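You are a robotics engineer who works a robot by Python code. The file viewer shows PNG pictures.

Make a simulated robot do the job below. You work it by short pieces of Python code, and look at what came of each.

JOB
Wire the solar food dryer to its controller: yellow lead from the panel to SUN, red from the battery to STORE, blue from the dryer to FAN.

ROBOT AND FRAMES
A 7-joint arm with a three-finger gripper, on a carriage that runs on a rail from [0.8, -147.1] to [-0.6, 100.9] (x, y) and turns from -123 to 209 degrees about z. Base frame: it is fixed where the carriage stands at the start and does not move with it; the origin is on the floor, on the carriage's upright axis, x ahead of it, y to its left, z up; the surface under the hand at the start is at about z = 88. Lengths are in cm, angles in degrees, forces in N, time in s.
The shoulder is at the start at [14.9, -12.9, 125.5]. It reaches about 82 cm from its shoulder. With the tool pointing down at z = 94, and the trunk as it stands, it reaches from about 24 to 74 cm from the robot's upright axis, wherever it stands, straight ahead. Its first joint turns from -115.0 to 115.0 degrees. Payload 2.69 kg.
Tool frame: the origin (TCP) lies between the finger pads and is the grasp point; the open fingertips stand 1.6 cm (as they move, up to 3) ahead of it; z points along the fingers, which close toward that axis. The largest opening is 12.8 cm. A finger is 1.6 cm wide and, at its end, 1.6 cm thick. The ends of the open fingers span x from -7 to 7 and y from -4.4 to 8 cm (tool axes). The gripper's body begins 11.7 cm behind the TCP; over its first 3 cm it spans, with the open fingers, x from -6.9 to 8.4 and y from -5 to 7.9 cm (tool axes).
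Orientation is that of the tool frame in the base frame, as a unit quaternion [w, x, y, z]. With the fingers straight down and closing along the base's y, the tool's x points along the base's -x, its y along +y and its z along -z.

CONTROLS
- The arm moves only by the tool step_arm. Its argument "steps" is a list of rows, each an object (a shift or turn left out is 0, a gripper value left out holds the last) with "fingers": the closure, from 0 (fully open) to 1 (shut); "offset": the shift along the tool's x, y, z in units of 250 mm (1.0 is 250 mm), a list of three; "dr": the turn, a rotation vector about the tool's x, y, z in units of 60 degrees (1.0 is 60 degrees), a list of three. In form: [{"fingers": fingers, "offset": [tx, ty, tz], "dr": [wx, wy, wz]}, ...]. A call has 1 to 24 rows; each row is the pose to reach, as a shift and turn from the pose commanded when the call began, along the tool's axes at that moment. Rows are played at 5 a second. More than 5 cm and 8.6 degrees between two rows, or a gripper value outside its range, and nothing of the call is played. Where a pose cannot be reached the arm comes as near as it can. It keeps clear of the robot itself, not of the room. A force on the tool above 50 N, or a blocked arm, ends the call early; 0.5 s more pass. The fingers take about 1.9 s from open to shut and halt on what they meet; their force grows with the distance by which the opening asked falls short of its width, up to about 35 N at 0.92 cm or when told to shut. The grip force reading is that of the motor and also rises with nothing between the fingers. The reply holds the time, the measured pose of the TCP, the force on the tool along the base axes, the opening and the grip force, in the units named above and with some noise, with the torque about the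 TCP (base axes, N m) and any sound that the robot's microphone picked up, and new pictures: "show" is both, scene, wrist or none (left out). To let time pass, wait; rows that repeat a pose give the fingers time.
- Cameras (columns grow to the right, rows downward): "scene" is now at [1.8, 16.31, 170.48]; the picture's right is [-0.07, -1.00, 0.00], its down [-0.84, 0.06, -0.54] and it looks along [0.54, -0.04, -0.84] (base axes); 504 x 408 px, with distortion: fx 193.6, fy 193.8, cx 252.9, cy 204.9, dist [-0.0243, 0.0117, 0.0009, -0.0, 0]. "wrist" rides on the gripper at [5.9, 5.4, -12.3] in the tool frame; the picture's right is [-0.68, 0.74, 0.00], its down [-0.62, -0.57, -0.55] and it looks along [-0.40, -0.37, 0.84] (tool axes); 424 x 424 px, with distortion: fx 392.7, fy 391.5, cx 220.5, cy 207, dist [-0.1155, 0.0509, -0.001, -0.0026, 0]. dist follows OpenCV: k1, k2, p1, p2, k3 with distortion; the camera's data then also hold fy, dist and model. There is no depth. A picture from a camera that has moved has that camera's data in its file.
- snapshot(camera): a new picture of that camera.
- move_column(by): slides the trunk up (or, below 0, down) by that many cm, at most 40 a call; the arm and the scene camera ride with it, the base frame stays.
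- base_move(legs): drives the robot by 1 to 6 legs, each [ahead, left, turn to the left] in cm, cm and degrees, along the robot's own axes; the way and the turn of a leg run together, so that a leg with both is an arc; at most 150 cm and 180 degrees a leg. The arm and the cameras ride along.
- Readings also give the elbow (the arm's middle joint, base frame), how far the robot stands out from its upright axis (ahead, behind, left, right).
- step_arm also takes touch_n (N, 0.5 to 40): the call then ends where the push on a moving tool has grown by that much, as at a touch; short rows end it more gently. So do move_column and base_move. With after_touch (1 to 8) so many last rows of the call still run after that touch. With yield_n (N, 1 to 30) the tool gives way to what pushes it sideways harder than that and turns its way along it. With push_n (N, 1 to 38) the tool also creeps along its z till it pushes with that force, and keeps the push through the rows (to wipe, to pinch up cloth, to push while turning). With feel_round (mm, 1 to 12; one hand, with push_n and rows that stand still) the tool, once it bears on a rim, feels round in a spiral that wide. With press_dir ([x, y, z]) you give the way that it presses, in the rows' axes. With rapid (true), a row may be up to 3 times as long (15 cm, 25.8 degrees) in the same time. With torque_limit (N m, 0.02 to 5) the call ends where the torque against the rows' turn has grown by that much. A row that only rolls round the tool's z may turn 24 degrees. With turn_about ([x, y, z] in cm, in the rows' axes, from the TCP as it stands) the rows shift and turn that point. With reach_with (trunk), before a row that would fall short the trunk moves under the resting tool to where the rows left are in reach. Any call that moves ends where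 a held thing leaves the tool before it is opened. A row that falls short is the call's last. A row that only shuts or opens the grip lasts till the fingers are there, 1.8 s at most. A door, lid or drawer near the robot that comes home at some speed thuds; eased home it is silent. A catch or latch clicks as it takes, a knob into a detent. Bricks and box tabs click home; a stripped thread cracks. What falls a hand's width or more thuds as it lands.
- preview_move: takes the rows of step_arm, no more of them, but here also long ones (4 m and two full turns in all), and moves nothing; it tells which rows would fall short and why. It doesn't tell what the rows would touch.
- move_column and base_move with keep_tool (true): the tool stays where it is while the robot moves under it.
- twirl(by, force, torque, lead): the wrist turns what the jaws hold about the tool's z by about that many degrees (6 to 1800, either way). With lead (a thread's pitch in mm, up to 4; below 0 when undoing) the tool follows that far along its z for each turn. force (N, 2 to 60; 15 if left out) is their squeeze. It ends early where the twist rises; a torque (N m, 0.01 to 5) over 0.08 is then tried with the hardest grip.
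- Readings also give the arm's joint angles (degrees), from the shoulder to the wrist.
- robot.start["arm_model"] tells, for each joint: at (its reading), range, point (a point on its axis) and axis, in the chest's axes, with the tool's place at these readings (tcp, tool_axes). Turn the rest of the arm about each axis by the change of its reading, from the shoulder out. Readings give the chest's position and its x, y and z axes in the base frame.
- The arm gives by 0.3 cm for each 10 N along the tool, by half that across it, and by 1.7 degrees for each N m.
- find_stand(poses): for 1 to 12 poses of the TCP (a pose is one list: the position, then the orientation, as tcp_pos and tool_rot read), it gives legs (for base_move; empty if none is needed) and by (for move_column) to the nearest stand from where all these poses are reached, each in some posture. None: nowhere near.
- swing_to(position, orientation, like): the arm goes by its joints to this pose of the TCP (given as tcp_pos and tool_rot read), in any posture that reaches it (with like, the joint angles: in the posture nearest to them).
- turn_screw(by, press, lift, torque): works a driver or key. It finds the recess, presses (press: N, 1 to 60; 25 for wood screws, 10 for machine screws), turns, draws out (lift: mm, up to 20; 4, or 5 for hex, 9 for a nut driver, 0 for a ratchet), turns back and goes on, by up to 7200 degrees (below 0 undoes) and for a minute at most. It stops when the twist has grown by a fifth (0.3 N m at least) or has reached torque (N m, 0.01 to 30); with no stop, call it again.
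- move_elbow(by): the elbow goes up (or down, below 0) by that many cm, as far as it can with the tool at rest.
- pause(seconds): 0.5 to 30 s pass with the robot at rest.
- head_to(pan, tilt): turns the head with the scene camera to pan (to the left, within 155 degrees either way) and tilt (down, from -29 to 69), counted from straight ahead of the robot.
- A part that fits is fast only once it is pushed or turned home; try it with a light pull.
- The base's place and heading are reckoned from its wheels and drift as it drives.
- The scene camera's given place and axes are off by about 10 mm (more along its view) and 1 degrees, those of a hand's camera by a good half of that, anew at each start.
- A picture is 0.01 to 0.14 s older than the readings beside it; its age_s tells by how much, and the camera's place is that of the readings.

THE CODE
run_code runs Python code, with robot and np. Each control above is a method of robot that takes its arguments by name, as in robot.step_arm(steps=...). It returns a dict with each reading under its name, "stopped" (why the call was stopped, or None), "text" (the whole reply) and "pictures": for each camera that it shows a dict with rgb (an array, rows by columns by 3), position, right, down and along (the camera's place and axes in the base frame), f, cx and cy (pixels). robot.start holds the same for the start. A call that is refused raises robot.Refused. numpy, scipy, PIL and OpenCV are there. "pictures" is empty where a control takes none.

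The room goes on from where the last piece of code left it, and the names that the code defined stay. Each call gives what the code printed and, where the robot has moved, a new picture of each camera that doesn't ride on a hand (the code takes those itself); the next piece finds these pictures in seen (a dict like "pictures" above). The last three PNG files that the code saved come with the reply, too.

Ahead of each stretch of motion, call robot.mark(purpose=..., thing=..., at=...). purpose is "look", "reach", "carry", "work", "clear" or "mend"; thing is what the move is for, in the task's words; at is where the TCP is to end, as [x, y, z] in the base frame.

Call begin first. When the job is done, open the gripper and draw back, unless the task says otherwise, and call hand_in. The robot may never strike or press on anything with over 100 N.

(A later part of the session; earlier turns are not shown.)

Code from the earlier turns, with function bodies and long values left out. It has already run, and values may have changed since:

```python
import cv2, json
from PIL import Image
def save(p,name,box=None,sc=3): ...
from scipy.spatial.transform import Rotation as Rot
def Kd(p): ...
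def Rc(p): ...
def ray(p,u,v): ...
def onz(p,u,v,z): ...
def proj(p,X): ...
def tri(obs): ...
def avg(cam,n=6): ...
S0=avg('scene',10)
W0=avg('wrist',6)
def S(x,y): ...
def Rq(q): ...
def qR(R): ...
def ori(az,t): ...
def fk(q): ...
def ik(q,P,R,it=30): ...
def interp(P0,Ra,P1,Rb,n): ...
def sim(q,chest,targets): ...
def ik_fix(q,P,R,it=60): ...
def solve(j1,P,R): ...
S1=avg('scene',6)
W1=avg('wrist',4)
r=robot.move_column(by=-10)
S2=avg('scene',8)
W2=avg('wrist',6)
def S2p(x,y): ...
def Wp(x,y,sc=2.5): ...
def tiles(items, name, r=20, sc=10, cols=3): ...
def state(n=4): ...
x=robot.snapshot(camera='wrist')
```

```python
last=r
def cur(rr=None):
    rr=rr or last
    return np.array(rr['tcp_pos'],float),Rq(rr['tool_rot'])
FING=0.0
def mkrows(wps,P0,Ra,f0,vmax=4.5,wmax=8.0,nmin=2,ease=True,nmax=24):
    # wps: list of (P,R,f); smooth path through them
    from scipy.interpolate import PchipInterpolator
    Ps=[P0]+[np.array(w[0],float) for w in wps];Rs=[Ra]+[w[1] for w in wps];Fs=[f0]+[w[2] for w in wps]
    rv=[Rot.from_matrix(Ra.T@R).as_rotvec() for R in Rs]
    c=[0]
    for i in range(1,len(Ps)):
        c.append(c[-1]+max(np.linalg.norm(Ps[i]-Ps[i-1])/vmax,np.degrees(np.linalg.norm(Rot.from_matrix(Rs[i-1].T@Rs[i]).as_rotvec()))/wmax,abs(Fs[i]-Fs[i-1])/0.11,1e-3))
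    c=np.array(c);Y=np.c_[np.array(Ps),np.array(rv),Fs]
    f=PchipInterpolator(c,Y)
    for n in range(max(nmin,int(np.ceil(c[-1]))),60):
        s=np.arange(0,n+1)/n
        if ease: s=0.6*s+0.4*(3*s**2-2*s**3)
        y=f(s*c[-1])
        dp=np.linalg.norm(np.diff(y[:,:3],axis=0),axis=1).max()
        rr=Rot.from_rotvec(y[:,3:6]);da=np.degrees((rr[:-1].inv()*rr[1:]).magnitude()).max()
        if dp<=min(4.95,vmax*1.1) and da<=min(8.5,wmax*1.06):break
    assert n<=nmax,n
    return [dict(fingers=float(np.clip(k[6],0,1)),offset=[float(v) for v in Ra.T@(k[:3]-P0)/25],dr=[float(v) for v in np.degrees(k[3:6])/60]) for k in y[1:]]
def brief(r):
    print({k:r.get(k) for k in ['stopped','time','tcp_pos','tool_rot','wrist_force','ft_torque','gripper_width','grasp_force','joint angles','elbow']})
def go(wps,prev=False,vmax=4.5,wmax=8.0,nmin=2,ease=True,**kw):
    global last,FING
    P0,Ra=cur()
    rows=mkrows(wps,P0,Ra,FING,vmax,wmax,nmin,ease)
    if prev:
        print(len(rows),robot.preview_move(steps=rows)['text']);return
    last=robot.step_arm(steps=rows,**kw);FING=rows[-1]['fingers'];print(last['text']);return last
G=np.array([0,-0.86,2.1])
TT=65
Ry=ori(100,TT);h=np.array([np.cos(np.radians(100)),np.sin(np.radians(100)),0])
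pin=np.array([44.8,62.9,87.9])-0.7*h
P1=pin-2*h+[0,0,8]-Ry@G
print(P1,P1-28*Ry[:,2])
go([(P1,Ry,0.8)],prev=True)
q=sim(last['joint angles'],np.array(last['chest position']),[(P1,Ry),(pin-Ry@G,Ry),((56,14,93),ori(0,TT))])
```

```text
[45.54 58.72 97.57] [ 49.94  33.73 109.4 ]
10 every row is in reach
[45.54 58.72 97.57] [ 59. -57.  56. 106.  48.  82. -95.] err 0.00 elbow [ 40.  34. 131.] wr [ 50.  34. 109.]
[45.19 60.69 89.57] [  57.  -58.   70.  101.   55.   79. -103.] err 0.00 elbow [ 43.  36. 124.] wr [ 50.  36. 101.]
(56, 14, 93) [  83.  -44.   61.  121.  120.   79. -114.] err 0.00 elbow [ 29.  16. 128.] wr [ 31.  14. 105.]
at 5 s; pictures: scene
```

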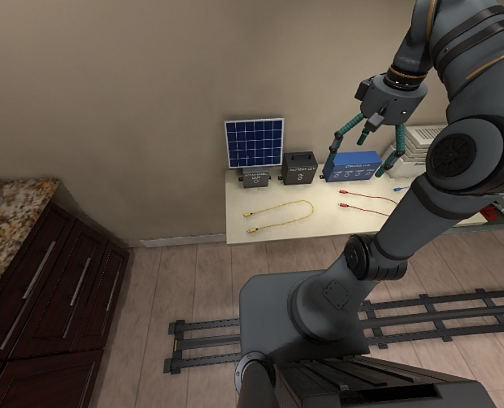

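```python
robot.mark(purpose='reach',thing='yellow lead, far plug',at=[float(v) for v in pin-Ry@G])
go([(P1,Ry,0.8)])
W3=avg('wrist',6);S3=avg('scene',4);r3=last
save(W3,'a.png',None,2.5)
save(S3,'b.png',(200,130,400,270),6)
```

```text
time: 7.6
tcp_pos: [45.54, 58.76, 97.63]
tool_rot: [-0.049, -0.073, 0.839, 0.537]
wrist_force: [-0.1, -0.5, 0.3]
ft_torque: [0.0, 0.0, -0.01]
gripper_width: 2.56
grasp_force: 0.0
joint angles: [57.4, -56.1, 55.7, 106.9, 47.2, 82.9, -95.4]
elbow: [39.89, 33.72, 130.71]
joints allow a turn about the tool's z of: [270.0, -100.0]
trunk travel left (down, up): [-79.2, 19.8]
robot x, y, heading: [-0.5, 48.23, -0.7]
stands out: [56.0, 21.9, 73.9, 216.4]
chest position: [-0.37, 48.28, 117.3]
chest axes: [[1.0, -0.0094, 0.0001], [0.0094, 1.0, 0.0], [-0.0001, 0.0, 1.0]]
head pan, tilt: [-4.2, 57.0]
at 8 s; pictures: scene, a.png, b.png
```

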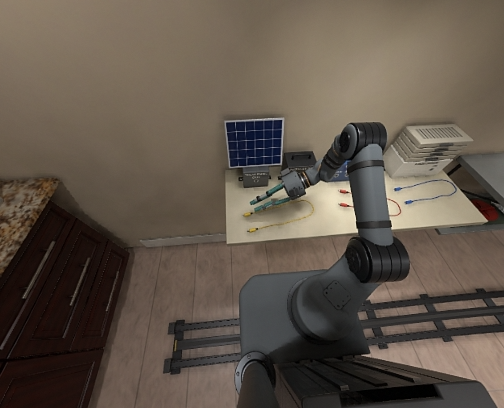

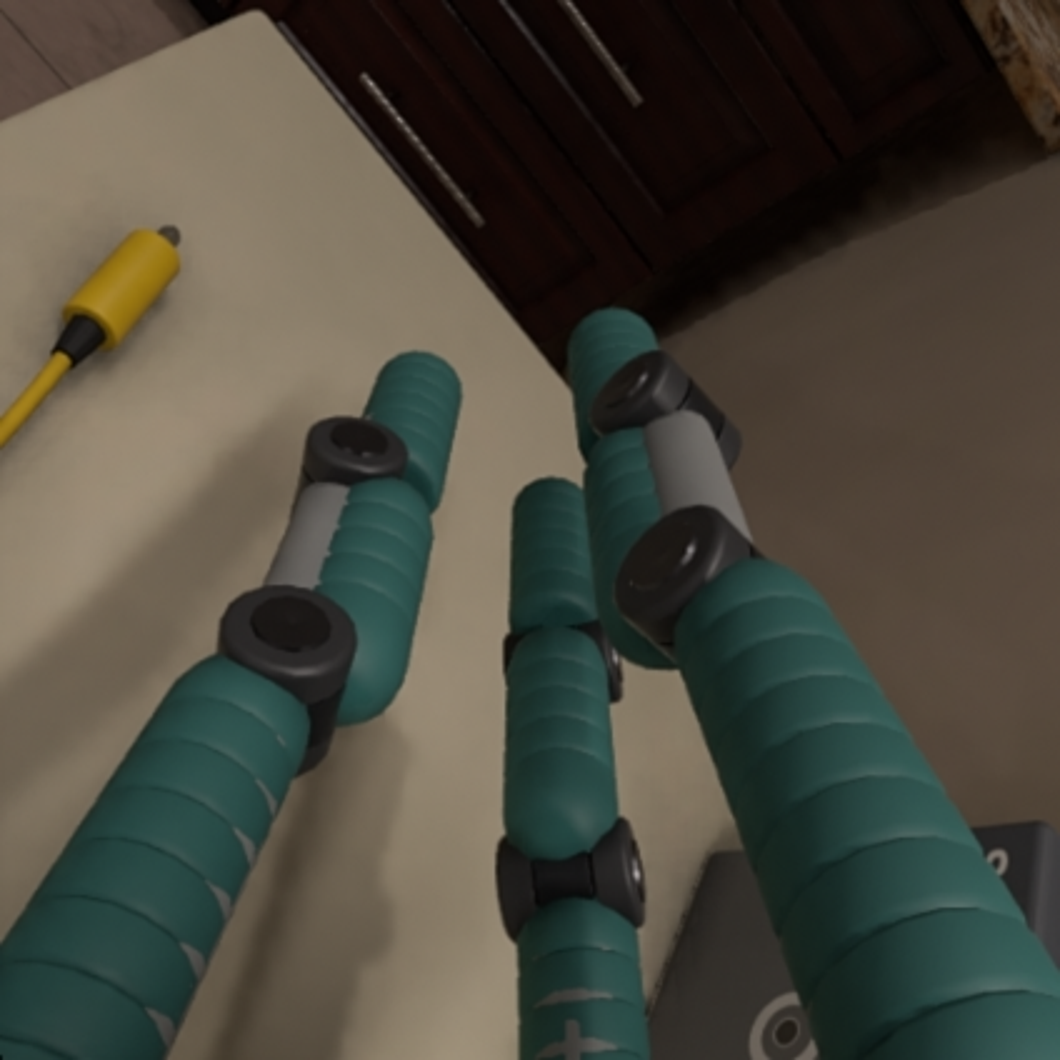

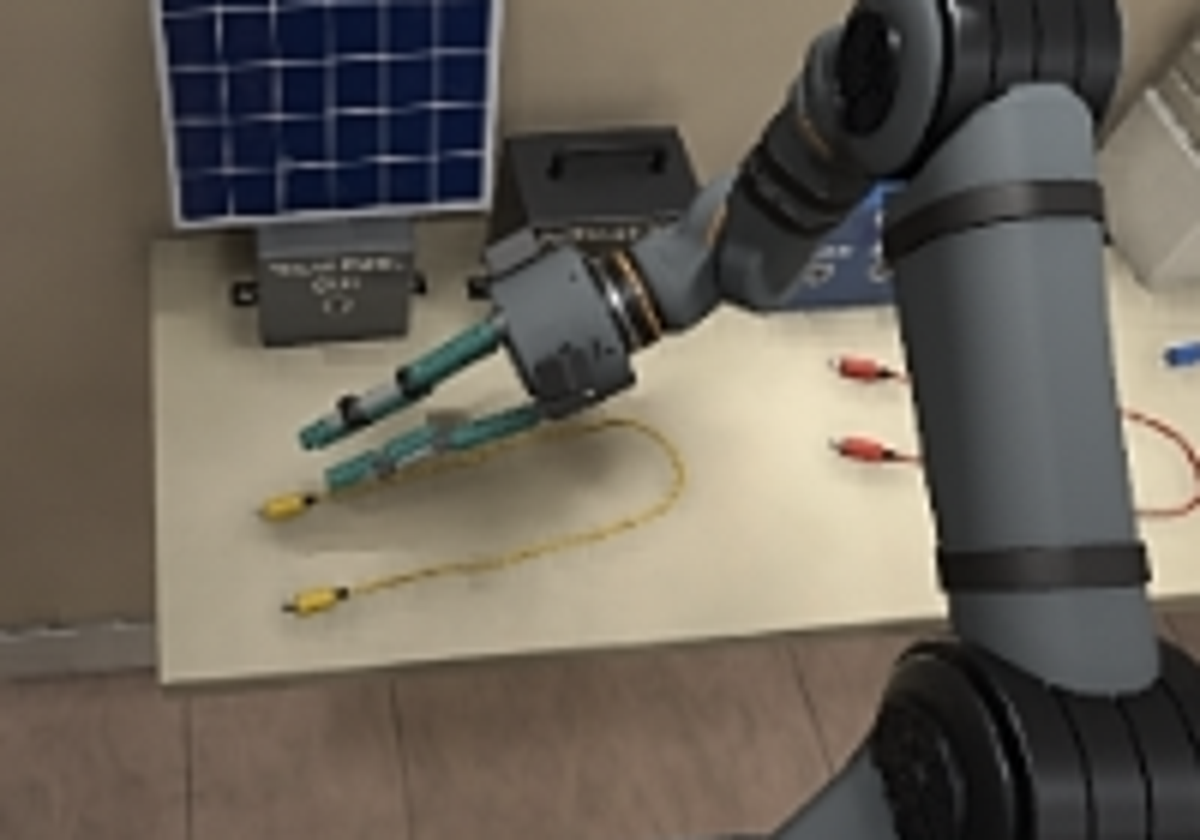

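```python
Ts=[]
for rr,p in [(robot.start,W0),(r,W2),(r3,W3)]:
    P,R=cur(rr);Ts.append((R.T@(p['position']-P),R.T@Rc(p)));print(Ts[-1][0],np.round(Ts[-1][1].T,4).tolist())
tiles([(W3,Wp(415,400)),(W3,Wp(550,520)),(W3,Wp(612,355)),(W3,Wp(115,295))],'a.png',r=35,sc=8,cols=2)
tiles([(W2,Wp(100,360)),(W2,Wp(605,770)),(W2,Wp(885,185)),(W3,Wp(790,1000))],'b.png',r=35,sc=8,cols=2)
```

```text
[  6.09   5.43 -12.16] [[-0.677, 0.736, 0.0005], [-0.616, -0.5661, -0.5478], [-0.4029, -0.3711, 0.8366]]
[  6.08   5.39 -12.24] [[-0.6759, 0.7371, 0.0013], [-0.6172, -0.565, -0.5477], [-0.403, -0.3709, 0.8366]]
[  6.     5.41 -12.38] [[-0.676, 0.7369, -0.0002], [-0.6161, -0.5653, -0.5485], [-0.4043, -0.3707, 0.8361]]
at 8 s; pictures: a.png, b.png
```

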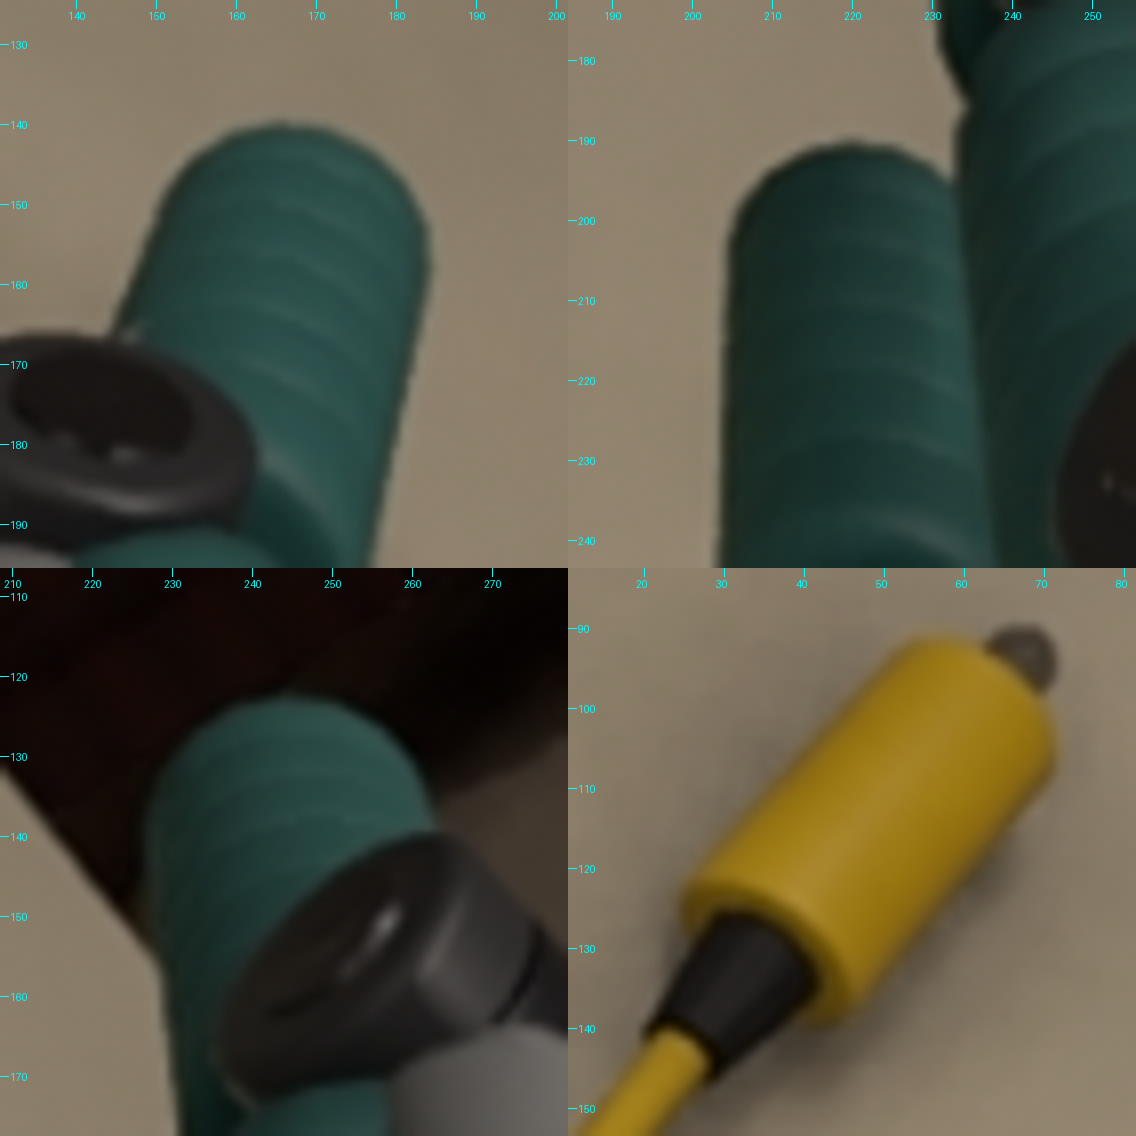

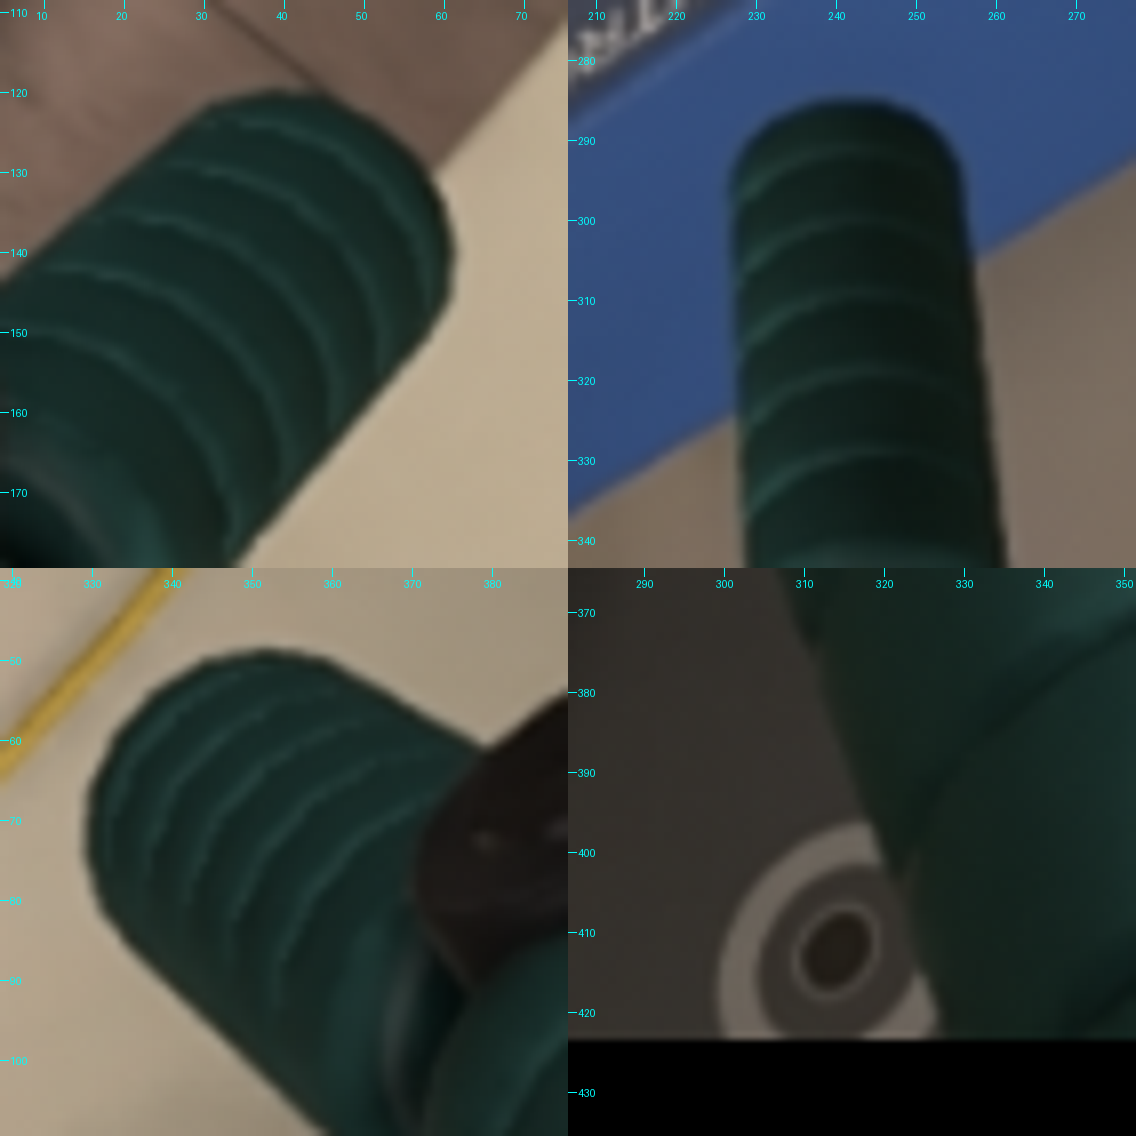

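```python
for i in range(4):
    p=robot.snapshot(camera='wrist')['pictures']['wrist'];print(p['position'].tolist(),p['along'].tolist())
from scipy.ndimage import map_coordinates,gaussian_filter
from scipy.optimize import least_squares
def refine(p,pts,step=2.0,rad=2.5):
    # subpixel edge points along a rough polyline
    im=p['rgb'].astype(float);pts=np.array(pts,float);out=[]
    for a,b in zip(pts[:-1],pts[1:]):
        L=np.linalg.norm(b-a);t=(b-a)/L;n=np.array([-t[1],t[0]])
        for s in np.arange(step/2,L,step):
            c=a+t*s;k=np.arange(-rad-1,rad+1.01,0.1)
            prof=np.mean([[map_coordinates(im[:,:,ch],[c[1]+n[1]*k+t[1]*o,c[0]+n[0]*k+t[0]*o],order=1,mode='nearest') for ch in range(3)] for o in(-.7,0,.7)],0)
            from scipy.ndimage import gaussian_filter1d
            g=np.linalg.norm(gaussian_filter1d(prof,5,axis=1,order=1),axis=0);g[:10]=0;g[-10:]=0
            out.append(c+n*k[np.argmax(g)])
    return np.array(out)
FE={ 'W3':[refine(W3,[(232.5,170),(230.5,158)]).tolist()+refine(W3,[(226.7,141),(227.5,135),(231,128.5),(237,124),(244,122.3),(251,123.5),(257,127.5),(261,134),(262.5,138)]).tolist(),
  refine(W3,[(144.5,165),(150,150.5),(154,144.5),(160,140.7),(167,139.8),(174,141.5),(180,146),(183.8,153),(184,160),(177,192)]).tolist(),
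  refine(W3,[(203.3,240),(204.5,203),(206.5,197),(212,192.3),(220,190.2),(227,191.8),(231,194.5)]).tolist()],
 'W2':[refine(W2,[(378,60),(360,50.5),(352,48.5),(344,50),(337,54.5),(331.5,61),(329,70),(330,78),(334,85),(356,106)]).tolist(),
  refine(W2,[(7,142),(29,122.5),(34,120),(41,119.5),(48,122),(55,126.5),(60,133),(61.5,141),(59.5,148),(37,176)]).tolist(),
  refine(W2,[(228.5,338),(226.5,296),(228,291),(233,286.5),(241,284.3),(249,285.5),(254,289.5),(256,295),(261,338)]).tolist()]}
def nrays(p,uv):
    K,d=Kd(p)
    n=cv2.undistortPointsIter(np.array(uv,float).reshape(-1,1,2),K,d,None,None,(cv2.TERM_CRITERIA_COUNT|cv2.TERM_CRITERIA_EPS,50,1e-9))[:,0]
    r=np.c_[n,np.ones(len(n))];return r/np.linalg.norm(r,axis=1)[:,None]
CP0=np.array([6.03,5.41,-12.27]);CR0=Rot.from_matrix(np.mean([t[1] for t in Ts],0)).as_matrix()
def sdcyl(X,tip,ax,r,rho,L):
    v=X-tip;a=v@ax;rad=np.linalg.norm(v-a[...,None]*ax,axis=-1)
    d1=rad-(r-rho);d2=np.abs(a+L/2)-(L/2-rho)
    return np.minimum(np.maximum(d1,d2),0)+np.hypot(np.maximum(d1,0),np.maximum(d2,0))-rho
def raydist(o,rs,tip,ax,r,rho,L):
    t0=np.linalg.norm(tip-o);lo=np.full(len(rs),t0-L-2);hi=np.full(len(rs),t0+L+2)
    for i in range(32):
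        m1=lo+(hi-lo)*.382;m2=lo+(hi-lo)*.618
        f1=sdcyl(o+rs*m1[:,None],tip,ax,r,rho,L);f2=sdcyl(o+rs*m2[:,None],tip,ax,r,rho,L)
        hi=np.where(f1<f2,m2,hi);lo=np.where(f1<f2,lo,m1)
    return sdcyl(o+rs*lo[:,None],tip,ax,r,rho,L)/t0*392
FA=np.radians([90,-30,210])
FR={k:[nrays(W3,e) for e in v] for k,v in FE.items()}
def fres(cp,cr,k,d,zt,inc,r,rho):
    out=[]
    for i in range(3):
        u=np.array([np.cos(FA[i]),np.sin(FA[i]),0]);ax=np.array([0,0,np.cos(inc)])-u*np.sin(inc)
        out.append(raydist(cp,FR[k][i]@cr.T,u*d+[0,0,zt],ax,r,rho,5))
    return np.concatenate(out)
def f(x):
    cp=CP0+x[:3];cr=Rot.from_rotvec(x[3:6]).as_matrix()@CR0
    return np.r_[fres(cp,cr,'W2',*x[6:9],x[12],x[13]),fres(cp,cr,'W3',*x[9:12],x[12],x[13]),x[:3]/0.4,x[3:6]/0.008,(x[6]-7.2)/.05,(x[7]-1.6)/.05]
sol=least_squares(f,[0,0,0,0,0,0,7.2,1.6,0,2.1,2.9,0,.8,.4],loss='soft_l1',f_scale=.5,diff_step=None,x_scale='jac')
print(np.round(sol.x,3).tolist(),np.degrees(sol.x[[3,4,5,8,11]]),np.std(sol.fun))
```

```text
[41.24, 48.88, 107.75] [0.2897, 0.6652, -0.6881]
[41.24, 48.88, 107.75] [0.2897, 0.6652, -0.6881]
[41.24, 48.88, 107.75] [0.2897, 0.6652, -0.6881]
[41.24, 48.88, 107.75] [0.2897, 0.6652, -0.6881]
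[-0.082, 0.301, -0.707, -0.013, -0.01, -0.002, 7.053, 1.6, 0.019, 2.026, 2.926, 0.022, 0.769, -0.112] [-0.73 -0.56 -0.13  1.12  1.26] 0.2868498034904581
at 8 s; pictures: none, as the robot has not moved
```

```python
print(S1['position'],S2['position'],S3['position'],S2['along'].tolist(),S3['along'].tolist(),W1['position'],W2['position'])
for rho in (0.02,0.15,0.3,0.5,0.75):
    g=lambda x:f(np.r_[x,rho])
    s_=least_squares(g,sol.x[:13],loss='soft_l1',f_scale=.5,x_scale='jac')
    print(rho,np.round(s_.x,3).tolist(),round(s_.cost,2))
print(proj(W3,[[44.8,62.9,87.9],[36.8,61.2,87.9],[60.8,57.3,92]])*2.5)
```

```text
[  1.66  64.4  170.49] [  1.62  64.47 160.5 ] [  1.62  64.48 160.3 ] [0.5427999999999998, -0.0446, -0.8387000000000001] [0.5427, -0.0446, -0.8387] [ 33.52  38.6  148.95] [ 33.3   38.56 138.85]
0.02 [0.031, 0.55, -0.939, -0.004, -0.011, -0.0, 7.188, 1.603, 0.026, 2.064, 2.938, 0.022, 0.784] 5.75
0.15 [0.014, 0.529, -1.062, -0.006, -0.009, -0.0, 7.19, 1.603, 0.024, 2.064, 2.953, 0.022, 0.785] 5.32
0.3 [-0.007, 0.505, -1.197, -0.008, -0.008, -0.0, 7.191, 1.603, 0.023, 2.064, 2.968, 0.021, 0.786] 5.27
0.5 [-0.034, 0.474, -1.378, -0.01, -0.006, -0.0, 7.192, 1.603, 0.021, 2.063, 2.989, 0.021, 0.788] 5.94
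0.75 [-0.067, 0.434, -1.604, -0.013, -0.003, -0.0, 7.194, 1.603, 0.018, 2.063, 3.014, 0.02, 0.789] 7.8
[[ 342.31  503.76]
 [  52.15  278.77]
 [ 765.41 1096.87]]
at 8 s; pictures: none, as the robot has not moved
```

```python
g=lambda x:f(np.r_[x,0.2]);sF=least_squares(g,sol.x[:13],loss='soft_l1',f_scale=.5,x_scale='jac').x
CP=CP0+sF[:3];CR=Rot.from_rotvec(sF[3:6]).as_matrix()@CR0
def toolpose(p):
    U,_,V=np.linalg.svd(Rc(p));R=U@V@CR0.T;return np.array(p['position'])-R@CP0,R
def cal(p,tool=False):
    P,R=(np.zeros(3),np.eye(3)) if tool else toolpose(p)
    q=dict(p);M=R@CR;q['position']=P+R@CP;q['right'],q['down'],q['along']=M.T;return q
def score(p,col):
    im=p['rgb'].astype(float);R_,G_,B_=im[...,0],im[...,1],im[...,2];s=R_+G_+B_+20
    return {'y':(R_-B_)/s,'r':(R_-G_)/s,'b':(B_-R_)/s+.15}[col]
def axv(az,el): return np.array([np.cos(el)*np.cos(az),np.cos(el)*np.sin(az),np.sin(el)])
def circ(c,a,r,n=40):
    u=np.cross(a,[0.1,0.2,1.]);u/=np.linalg.norm(u);v=np.cross(a,u);t=np.linspace(0,2*np.pi,n,endpoint=False)
    return c+r*(np.outer(np.cos(t),u)+np.outer(np.sin(t),v))
def outline(p,F,a,r,L,step=1.5):
    uv=proj(p,np.r_[circ(F,a,r),circ(F-a*L,a,r)]);hl=cv2.convexHull(uv.astype(np.float32))[:,0].astype(float)
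    hl=np.r_[hl,hl[:1]];s=np.r_[0,np.cumsum(np.linalg.norm(np.diff(hl,axis=0),axis=1))]
    k=np.arange(0,s[-1],step);pt=lambda k:np.c_[np.interp(k%s[-1],s,hl[:,0]),np.interp(k%s[-1],s,hl[:,1])]
    c=pt(k);t=pt(k+1)-pt(k-1);t/=np.linalg.norm(t,axis=1)[:,None];n=np.c_[t[:,1],-t[:,0]]
    n*=np.sign(np.sum(n*(c-c.mean(0)),1))[:,None];return c,n
from scipy.ndimage import gaussian_filter1d
def plugedges(p,col,F,a,r,L,rad=4,occl=True):
    sc=score(p,col);im=p['rgb'].astype(float);c,n=outline(p,F,a,r,L);out=[];k=np.arange(-rad-3,rad+3.01,.1)
    for ci,ni in zip(c,n):
        co=[ci[1]+ni[1]*k,ci[0]+ni[0]*k]
        if min(co[0].min(),co[1].min())<0 or max(co[0].max(),co[1].max())>423: continue
        pr=map_coordinates(sc,co,order=1);gr=-gaussian_filter1d(pr,6,order=1);gr[:30]=0;gr[-30:]=0;j=np.argmax(gr)
        if gr[j]<=0 or pr[j-25]<0.22 or pr[j-25]-pr[j+25]<0.12: continue
        rgb=np.array([map_coordinates(im[...,ch],co,order=1) for ch in range(3)]);o=rgb[:,j+27]
        if occl and (o[1]>o[0]*1.15 and o[1]>o[2]*0.95 or o.sum()<0.35*rgb[:,j-25].sum()): continue
        # half-way point in linear colour
        i_=rgb[:,j-25];w=(rgb.T-o)@(i_-o)/((i_-o)@(i_-o));seg=np.arange(j-20,j+21);jj=seg[np.argmin(np.abs(w[seg]-.5))]
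        out.append(ci+ni*k[jj])
    return np.array(out).reshape(-1,2)
def plugres(p,e,F,a,r,L): 
    return raydist(np.array(p['position']),nrays(p,e)@Rc(p).T,F,a,r,0.08,L) if len(e) else np.zeros(0)
def fitplug(ps,col,x0,free,rads=(4,2,1.5),prior=None,occl=True):
    # x: front xyz, az, el, r, L
    x=np.array(x0,float)
    for rad in rads:
        E=[plugedges(p,col,x[:3],axv(x[3],x[4]),x[5],x[6],rad,occl) for p in ps]
        def g(v):
            y=x.copy();y[free]=v
            return np.concatenate([plugres(p,e,y[:3],axv(y[3],y[4]),y[5],y[6]) for p,e in zip(ps,E)]+([prior(y)] if prior else []))
        s=least_squares(g,x[free],loss='cauchy',f_scale=.5,x_scale='jac',max_nfev=30);x[free]=s.x
    print('fit',np.round(x[:3],2),'az,el',np.degrees(x[3:5]),'r,L',np.round(x[5:],3),'n',[len(e) for e in E],'mad %.2f'%np.median(np.abs(s.fun)))
    return x,E
def initplug(p,front,rear,z):
    A=onz(p,*front,z);B=onz(p,*rear,z);d=A-B
    return [*A,np.arctan2(d[1],d[0]),0,PR,PL]
PR,PL=.68,3.0
c0,c1,c2,c3=map(cal,(W0,W1,W2,W3))
print(tri([(c0,*Wp(588,156,2)),(c2,*Wp(232,698))]),tri([(c0,*Wp(640,232,2)),(c2,*Wp(312,752))]))
xa,Ea=fitplug([c2],'r',initplug(c2,(187,144.5),(170.5,152.5),87.8),[0,1,3,5,6])
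xb,Eb=fitplug([c2],'r',initplug(c2,(212,187.5),(196.5,194.3),87.8),[0,1,3,5,6])
xc,Ec=fitplug([c3],'y',initplug(c3,(62,101),(36,130),87.8),[0,1,3,5,6])
tiles([(c2,(180,148),Ea[0]),(c2,(204,191),Eb[0]),(c3,(48,116),Ec[0])],'a.png',r=30,sc=8,cols=3)
```

```text
(array([ 53.93, -10.85,  88.83]), [array([0.2, 0.2]), array([-0.2, -0.2])]) (array([ 61.84, -11.47,  88.4 ]), [array([-0.5, -0.5]), array([0.4, 0.4])])
fit [47.7  19.87 87.8 ] az,el [73.92  0.  ] r,L [0.68 3.  ] n [41] mad 0.57
fit [55.44 17.53 87.8 ] az,el [73.29  0.  ] r,L [0.73 2.79] n [36] mad 0.13
fit [37.56 64.   87.8 ] az,el [101.73   0.  ] r,L [0.7  2.97] n [85] mad 0.10
at 8 s; pictures: a.png
```

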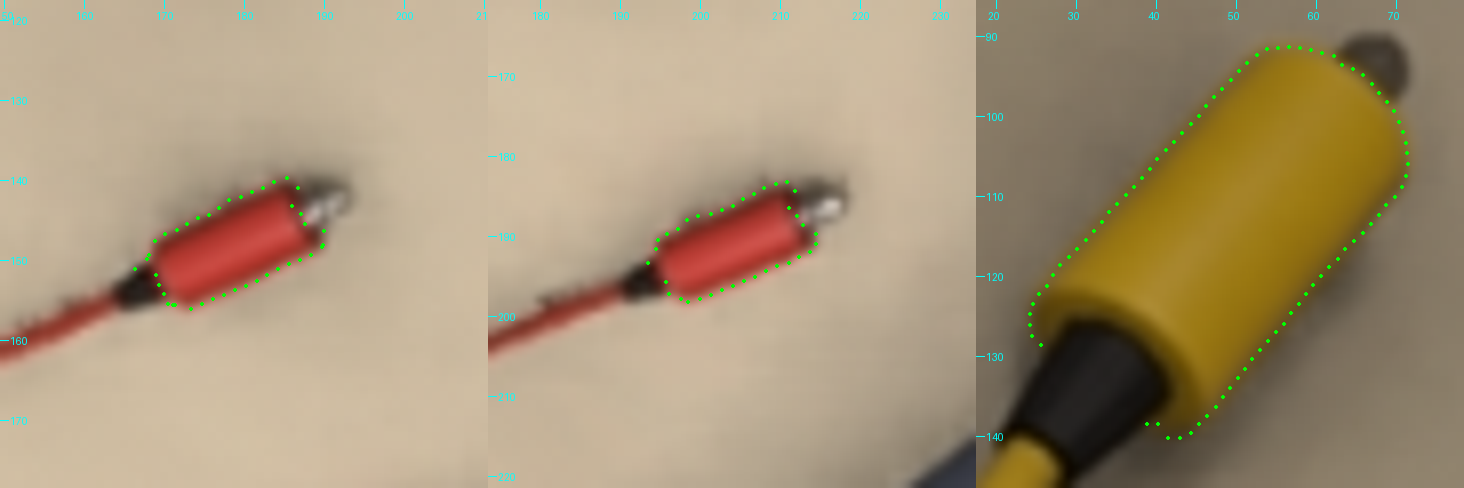

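```python
def lsq(g,x0,sc=None,**kw):
    x0=np.array(x0,float);sc=np.ones(len(x0)) if sc is None else np.array(sc,float)
    s=least_squares(lambda v:g(x0+(v-10)*sc),np.full(len(x0),10.),diff_step=1e-4,x_scale=1.0,method='dogbox' if False else 'trf',xtol=1e-7,**kw)
    s.x=x0+(s.x-10)*sc;return s
def fitplug(ps,col,x0,free,rads=(4,2,1.5),prior=None,occl=True):
    x=np.array(x0,float);scl=np.array([1,1,1,.3,.3,1,1])*.1
    for rad in rads:
        E=[plugedges(p,col,x[:3],axv(x[3],x[4]),x[5],x[6],rad,occl) for p in ps]
        def g(v):
            y=x.copy();y[free]=v
            return np.concatenate([plugres(p,e,y[:3],axv(y[3],y[4]),y[5],y[6]) for p,e in zip(ps,E)]+([prior(y)] if prior else []))
        s=lsq(g,x[free],scl[free],loss='cauchy',f_scale=.5 if rad<3 else 1.5,max_nfev=30);x[free]=s.x
    print('fit',np.round(x[:3],2),'az,el',np.degrees(x[3:5]),'r,L',np.round(x[5:],3),'n',[len(e) for e in E],'mad %.2f'%np.median(np.abs(s.fun)))
    return x,E
ZP=88.7
xa,Ea=fitplug([c2],'r',initplug(c2,(187,144.5),(170.5,152.5),ZP),[0,1,3,5,6])
xb,Eb=fitplug([c2],'r',initplug(c2,(212,187.5),(196.5,194.3),ZP),[0,1,3,5,6])
xc,Ec=fitplug([c3],'y',initplug(c3,(62,101),(36,130),ZP),[0,1,3,5,6])
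PR,PL=.68,2.85
cn=xc[:3]-axv(xc[3],0)*PL/2
dd=onz(S2,*S2p(347,381),86.9)-onz(S2,*S2p(371,452),86.9)
cf=cn+dd;print(cn,cf)
ct=cal(W3,tool=True)
A_T=np.array([0,np.cos(np.radians(TT)),np.sin(np.radians(TT))]);N_T=np.array([0,np.sin(np.radians(TT)),-np.cos(np.radians(TT))])
G=np.array([0,-0.86,2.93])
from PIL import ImageDraw
im=Image.fromarray(W3['rgb']).resize((1060,1060),Image.BICUBIC);d=ImageDraw.Draw(im)
for (back,up),c in [((0,0),'yellow'),((3,2),'red'),((4,1.5),'cyan'),((0,3),'magenta'),((0,1.5),'white'),((4.5,2.5),'lime')]:
    F=G+A_T*(1.75+back)-N_T*up
    o,_=outline(ct,F,A_T,PR,PL);d.polygon([tuple((k+.5)*2.5) for k in o],outline=c)
    e=(proj(ct,F+A_T*1.0)[0]+.5)*2.5;d.ellipse([e[0]-4,e[1]-4,e[0]+4,e[1]+4],outline=c)
im.crop((250,200,800,700)).resize((1100,1000)).save('a.png')
```

```text
fit [47.45 20.28 88.7 ] az,el [73.25  0.  ] r,L [0.71 2.76] n [40] mad 0.11
fit [55.06 17.9  88.7 ] az,el [73.26  0.  ] r,L [0.72 2.77] n [37] mad 0.10
fit [37.72 63.32 88.7 ] az,el [101.73   0.  ] r,L [0.67 2.84] n [86] mad 0.10
[38.01 61.92 88.7 ] [45.8  63.65 88.7 ]
at 8 s; pictures: a.png
```

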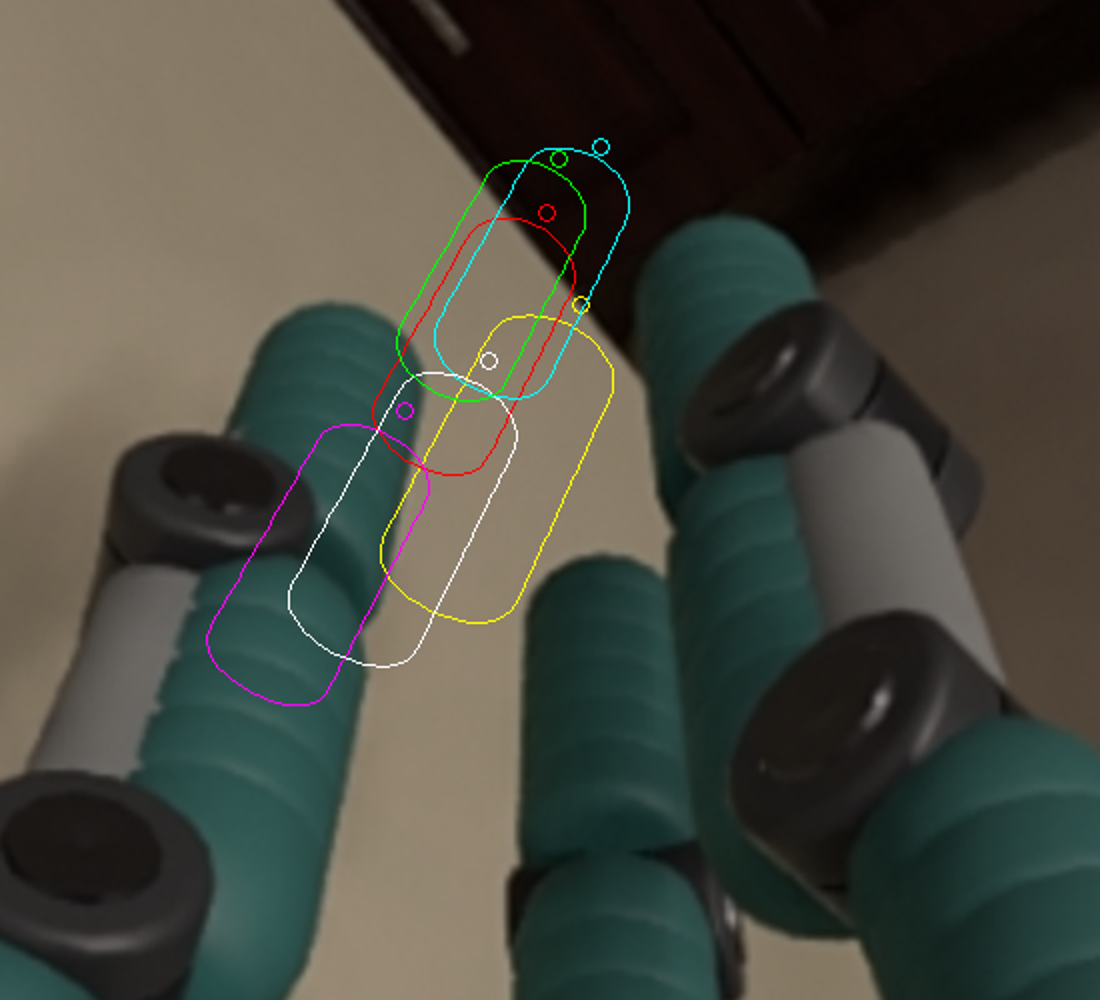

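```python
pin=cf+(PL/2-1.75)*h
go([(pin-4*h+[0,0,2.3]-Ry@G,Ry,0.8)],vmax=2.0)
W4=avg('wrist',6);r4=last;c4=cal(W4)
F0=cf+h*PL/2
xf,Ef=fitplug([c4],'y',[*F0,np.radians(100),0,PR,PL],[0,1,3,5,6],rads=(10,6,3,1.5))
save(W4,'a.png',None,2.5)
tiles([(c4,proj(c4,cf)[0],Ef[0])],'b.png',r=45,sc=8)
print(toolpose(W4)[0])
```

```text
time: 8.6
tcp_pos: [46.96, 57.19, 93.09]
tool_rot: [-0.048, -0.074, 0.839, 0.538]
wrist_force: [-0.7, 0.2, -0.2]
ft_torque: [0.03, -0.01, 0.0]
gripper_width: 2.56
grasp_force: 0.1
joint angles: [56.0, -51.9, 65.1, 99.3, 45.3, 83.0, -97.7]
elbow: [41.74, 32.5, 125.98]
joints allow a turn about the tool's z of: [280.0, -100.0]
trunk travel left (down, up): [-79.2, 19.8]
robot x, y, heading: [-0.5, 48.23, -0.7]
stands out: [57.3, 21.8, 73.9, 216.4]
chest position: [-0.33, 48.27, 117.3]
chest axes: [[1.0, -0.0094, -0.0003], [0.0094, 1.0, 0.0001], [0.0003, -0.0001, 1.0]]
head pan, tilt: [-4.2, 57.0]
fit [45.43 64.87 88.7 ] az,el [102.33   0.  ] r,L [0.67 2.79] n [71] mad 0.15
[46.94 56.97 92.93]
at 9 s; pictures: scene, a.png, b.png
```

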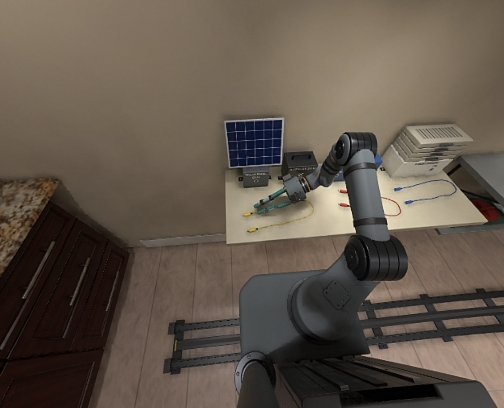

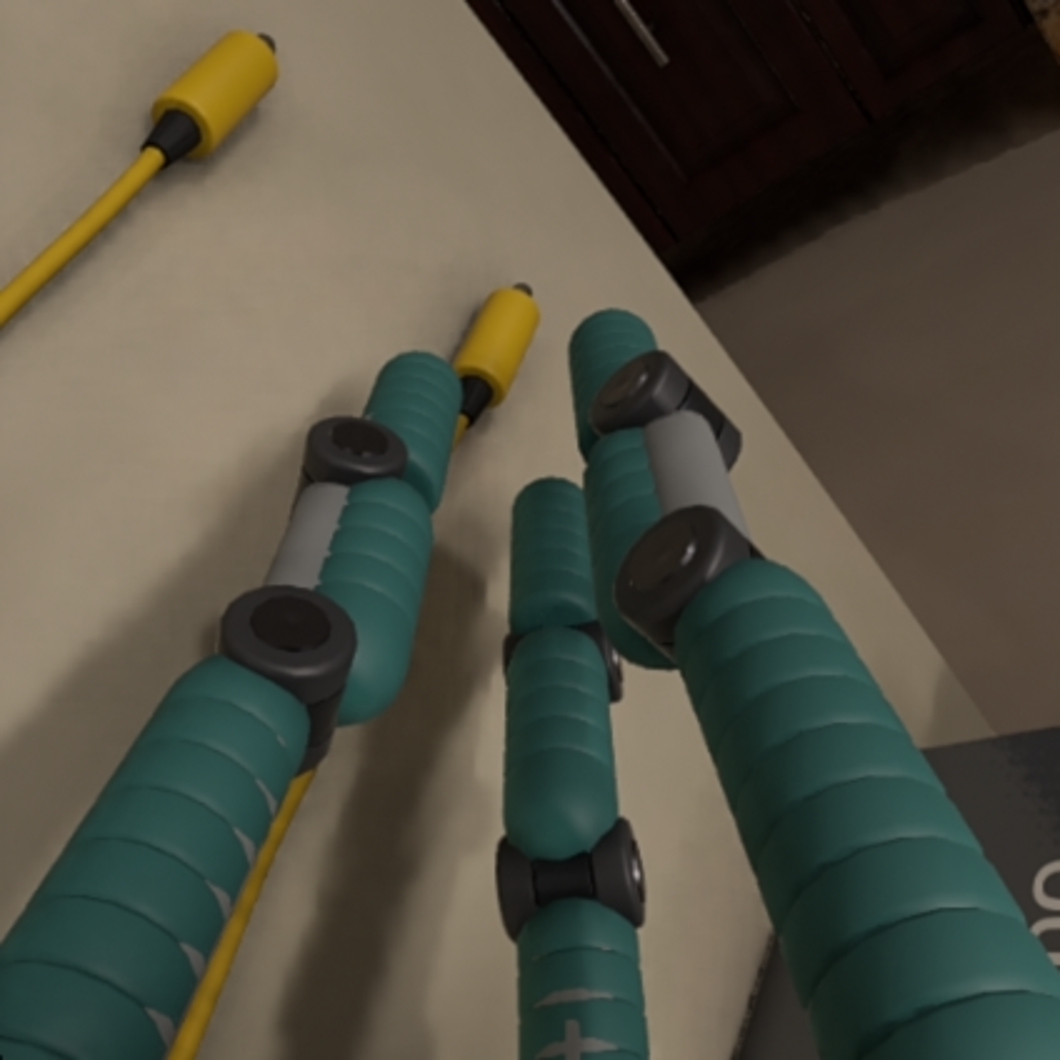

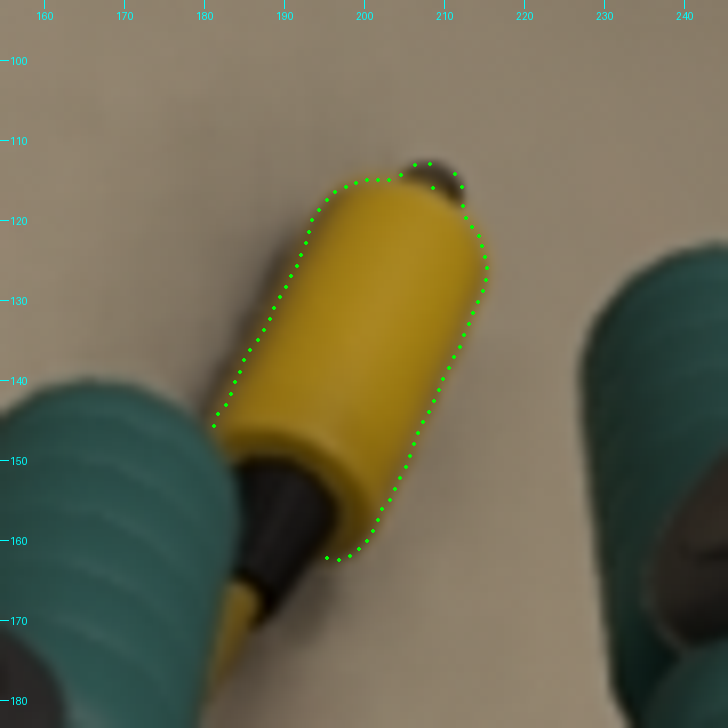

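```python
x0=xc.copy()
xc2,E2=fitplug([c3,c4],'y',x0,[0,1,2,3,5,6],rads=(6,3,1.5))
xc3,E2=fitplug([c3,c4],'y',xc2,[0,1,2,3,4,5,6],rads=(1.5,))
x_,_=fitplug([c4],'y',xc,[0,1,3,5,6],rads=(5,1.5))
x_,_=fitplug([c4],'y',xc,[0,1,3,4,5,6],rads=(5,1.5))
x_,_=fitplug([c4],'y',xf,[0,1,3,4,5,6],rads=(1.5,))
# red far plug from the two high views
x_,_=fitplug([c1,c2],'r',xb,[0,1,2,3,5,6],rads=(4,2,1.5))
for rr,p in [(r4,W4)]:
    P,R=cur(rr);print(R.T@(p['position']-P))
print(pin-4*h+[0,0,2.3]-Ry@G, P1, toolpose(W3)[0],np.degrees(Rot.from_matrix(toolpose(W4)[1]@Ry.T).as_rotvec()))
```

```text
fit [37.84 62.77 89.43] az,el [101.86   0.  ] r,L [0.64 3.1 ] n [87, 93] mad 0.18
fit [37.86 62.7  89.52] az,el [101.95  -0.68] r,L [0.64 3.16] n [79, 81] mad 0.14
fit [37.66 63.21 88.7 ] az,el [102.04   0.  ] r,L [0.67 2.87] n [92] mad 0.17
fit [37.66 63.22 88.7 ] az,el [101.95   1.2 ] r,L [0.67 2.84] n [91] mad 0.15
fit [45.43 64.87 88.7 ] az,el [102.76   0.77] r,L [0.67 2.76] n [70] mad 0.11
fit [55.84 17.26 86.96] az,el [72.9  0. ] r,L [0.74 2.83] n [33, 35] mad 0.13
[  6.08   5.2  -12.39]
[46.95 57.14 93.02] [45.54 58.72 97.57] [45.6  58.67 97.68] [0.22 0.13 0.14]
at 9 s; pictures: none, as the robot has not moved
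```

```python
def tp():
    return toolpose(robot.snapshot(camera='wrist')['pictures']['wrist'])
def cur(rr=None):
    if rr is not None: return np.array(rr['tcp_pos'],float),Rq(rr['tool_rot'])
    P,R=tp();P2,R2=cur(last)
    return (P+P2)/2,Rot.from_matrix([R,R2]).mean().as_matrix()
az=102.3;Ry=ori(az,TT);h=axv(np.radians(az),0)
pin=xf[:3]-1.75*h
go([(pin-1.5*h+[0,0,1.2]-Ry@G,Ry,0.8),(pin+[0,0,0.55]-Ry@G,Ry,0.8)],vmax=1.2)
W5=avg('wrist',6);r5=last;c5=cal(W5)
x5,E5=fitplug([c5],'y',xf,[0,1,3,5,6],rads=(6,3,1.5))
x_,_=fitplug([c5],'y',xc,[0,1,3,5,6],rads=(5,1.5))
P,R=toolpose(W5);print(P,P+R@G,pin)
save(W5,'a.png',None,2.5)
```

```text
time: 9.8
tcp_pos: [46.12, 61.06, 91.13]
tool_rot: [-0.055, -0.089, 0.84, 0.532]
wrist_force: [0.0, -0.4, 0.1]
ft_torque: [0.0, -0.01, 0.02]
gripper_width: 2.56
grasp_force: 0.1
joint angles: [53.1, -55.0, 67.2, 100.2, 51.3, 79.9, -99.6]
elbow: [42.94, 36.14, 125.21]
joints allow a turn about the tool's z of: [280.0, -100.0]
trunk travel left (down, up): [-79.2, 19.8]
robot x, y, heading: [-0.5, 48.23, -0.7]
stands out: [57.1, 21.9, 73.9, 216.4]
chest position: [-0.36, 48.29, 117.29]
chest axes: [[1.0, -0.0094, 0.0], [0.0094, 1.0, -0.0002], [0.0, 0.0002, 1.0]]
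head pan, tilt: [-4.2, 57.0]
fit [45.56 65.1  88.7 ] az,el [102.13   0.  ] r,L [0.68 2.87] n [70] mad 0.09
fit [37.75 63.46 88.7 ] az,el [102.   0.] r,L [0.67 2.87] n [114] mad 0.09
[46.22 61.14 91.24] [45.76 63.37 89.21] [45.8  63.16 88.7 ]
at 10 s; pictures: scene, a.png
```

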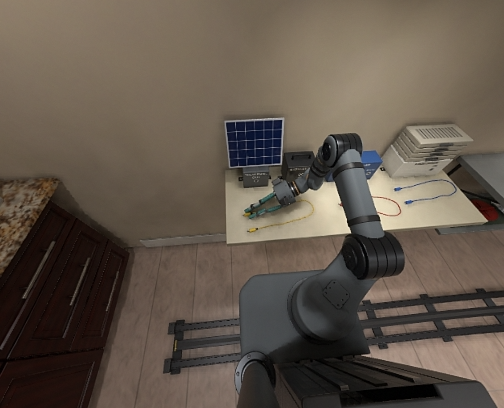

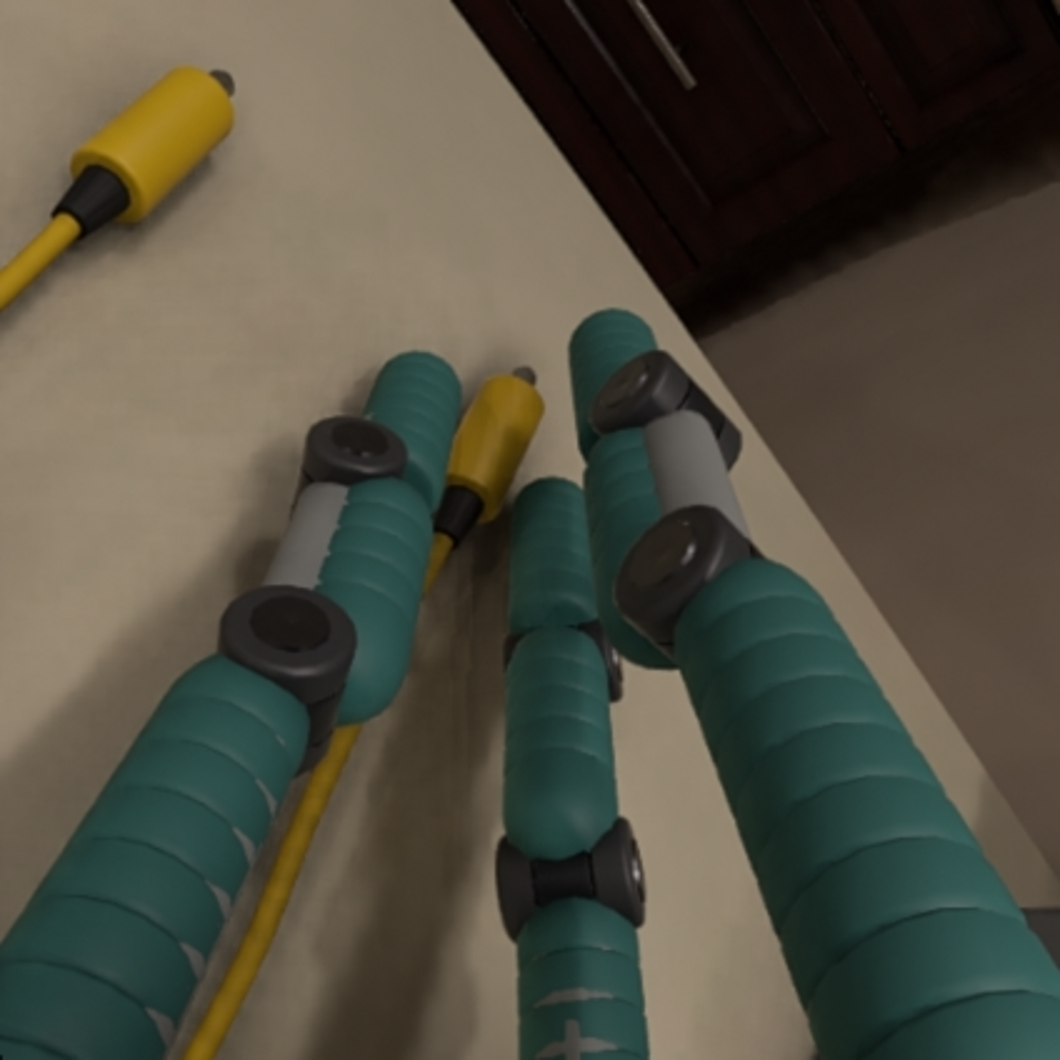

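```python
def rel(ds,fs=None,**kw):
    # ds: list of world shifts from the commanded pose
    global last,FING
    R=tp()[1]
    fs=fs or [FING]*len(ds)
    rows=[dict(fingers=float(f_),offset=[float(v) for v in R.T@np.array(d_,float)/25],dr=[0,0,0]) for d_,f_ in zip(ds,fs)]
    last=robot.step_arm(steps=rows,**kw);FING=fs[-1]
    print('\n'.join(l for l in last['text'].split('\n') if not l.startswith(('trunk','robot x','stands','chest','head','joints allow','elbow'))));return last
dl=(x5[:3]-1.75*h)-(P+R@G);dl[2]=0;print(dl)
rel([dl*min(1,(i+1)/2)+[0,0,-0.1*(i+1)] for i in range(12)],touch_n=2.5)
W6=avg('wrist',6);r6=last;c6=cal(W6)
P,R=toolpose(W6);print(P,P+R@G)
x6,E6=fitplug([c6],'y',x5,[0,1,3,5,6],rads=(6,3,1.5))
save(W6,'a.png',(120,100,300,280),5)
```

```text
[0.17 0.02 0.  ]
time: 11.2
tcp_pos: [46.36, 61.03, 90.83]
tool_rot: [-0.055, -0.088, 0.84, 0.532]
wrist_force: [-1.2, 0.9, 0.3]
ft_torque: [0.06, 0.0, 0.01]
gripper_width: 2.54
grasp_force: 0.1
joint angles: [52.9, -54.6, 67.8, 99.5, 51.2, 79.9, -99.5]
stopped in row 5: the force on the tool changed by as much as was asked; the commanded pose now lies on the row's line, as far along as the tool got
[46.38 60.87 91.02] [45.92 63.1  88.98]
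fit [45.55 64.98 88.7 ] az,el [102.24   0.  ] r,L [0.68 2.87] n [72] mad 0.09
at 11 s; pictures: scene, a.png
```

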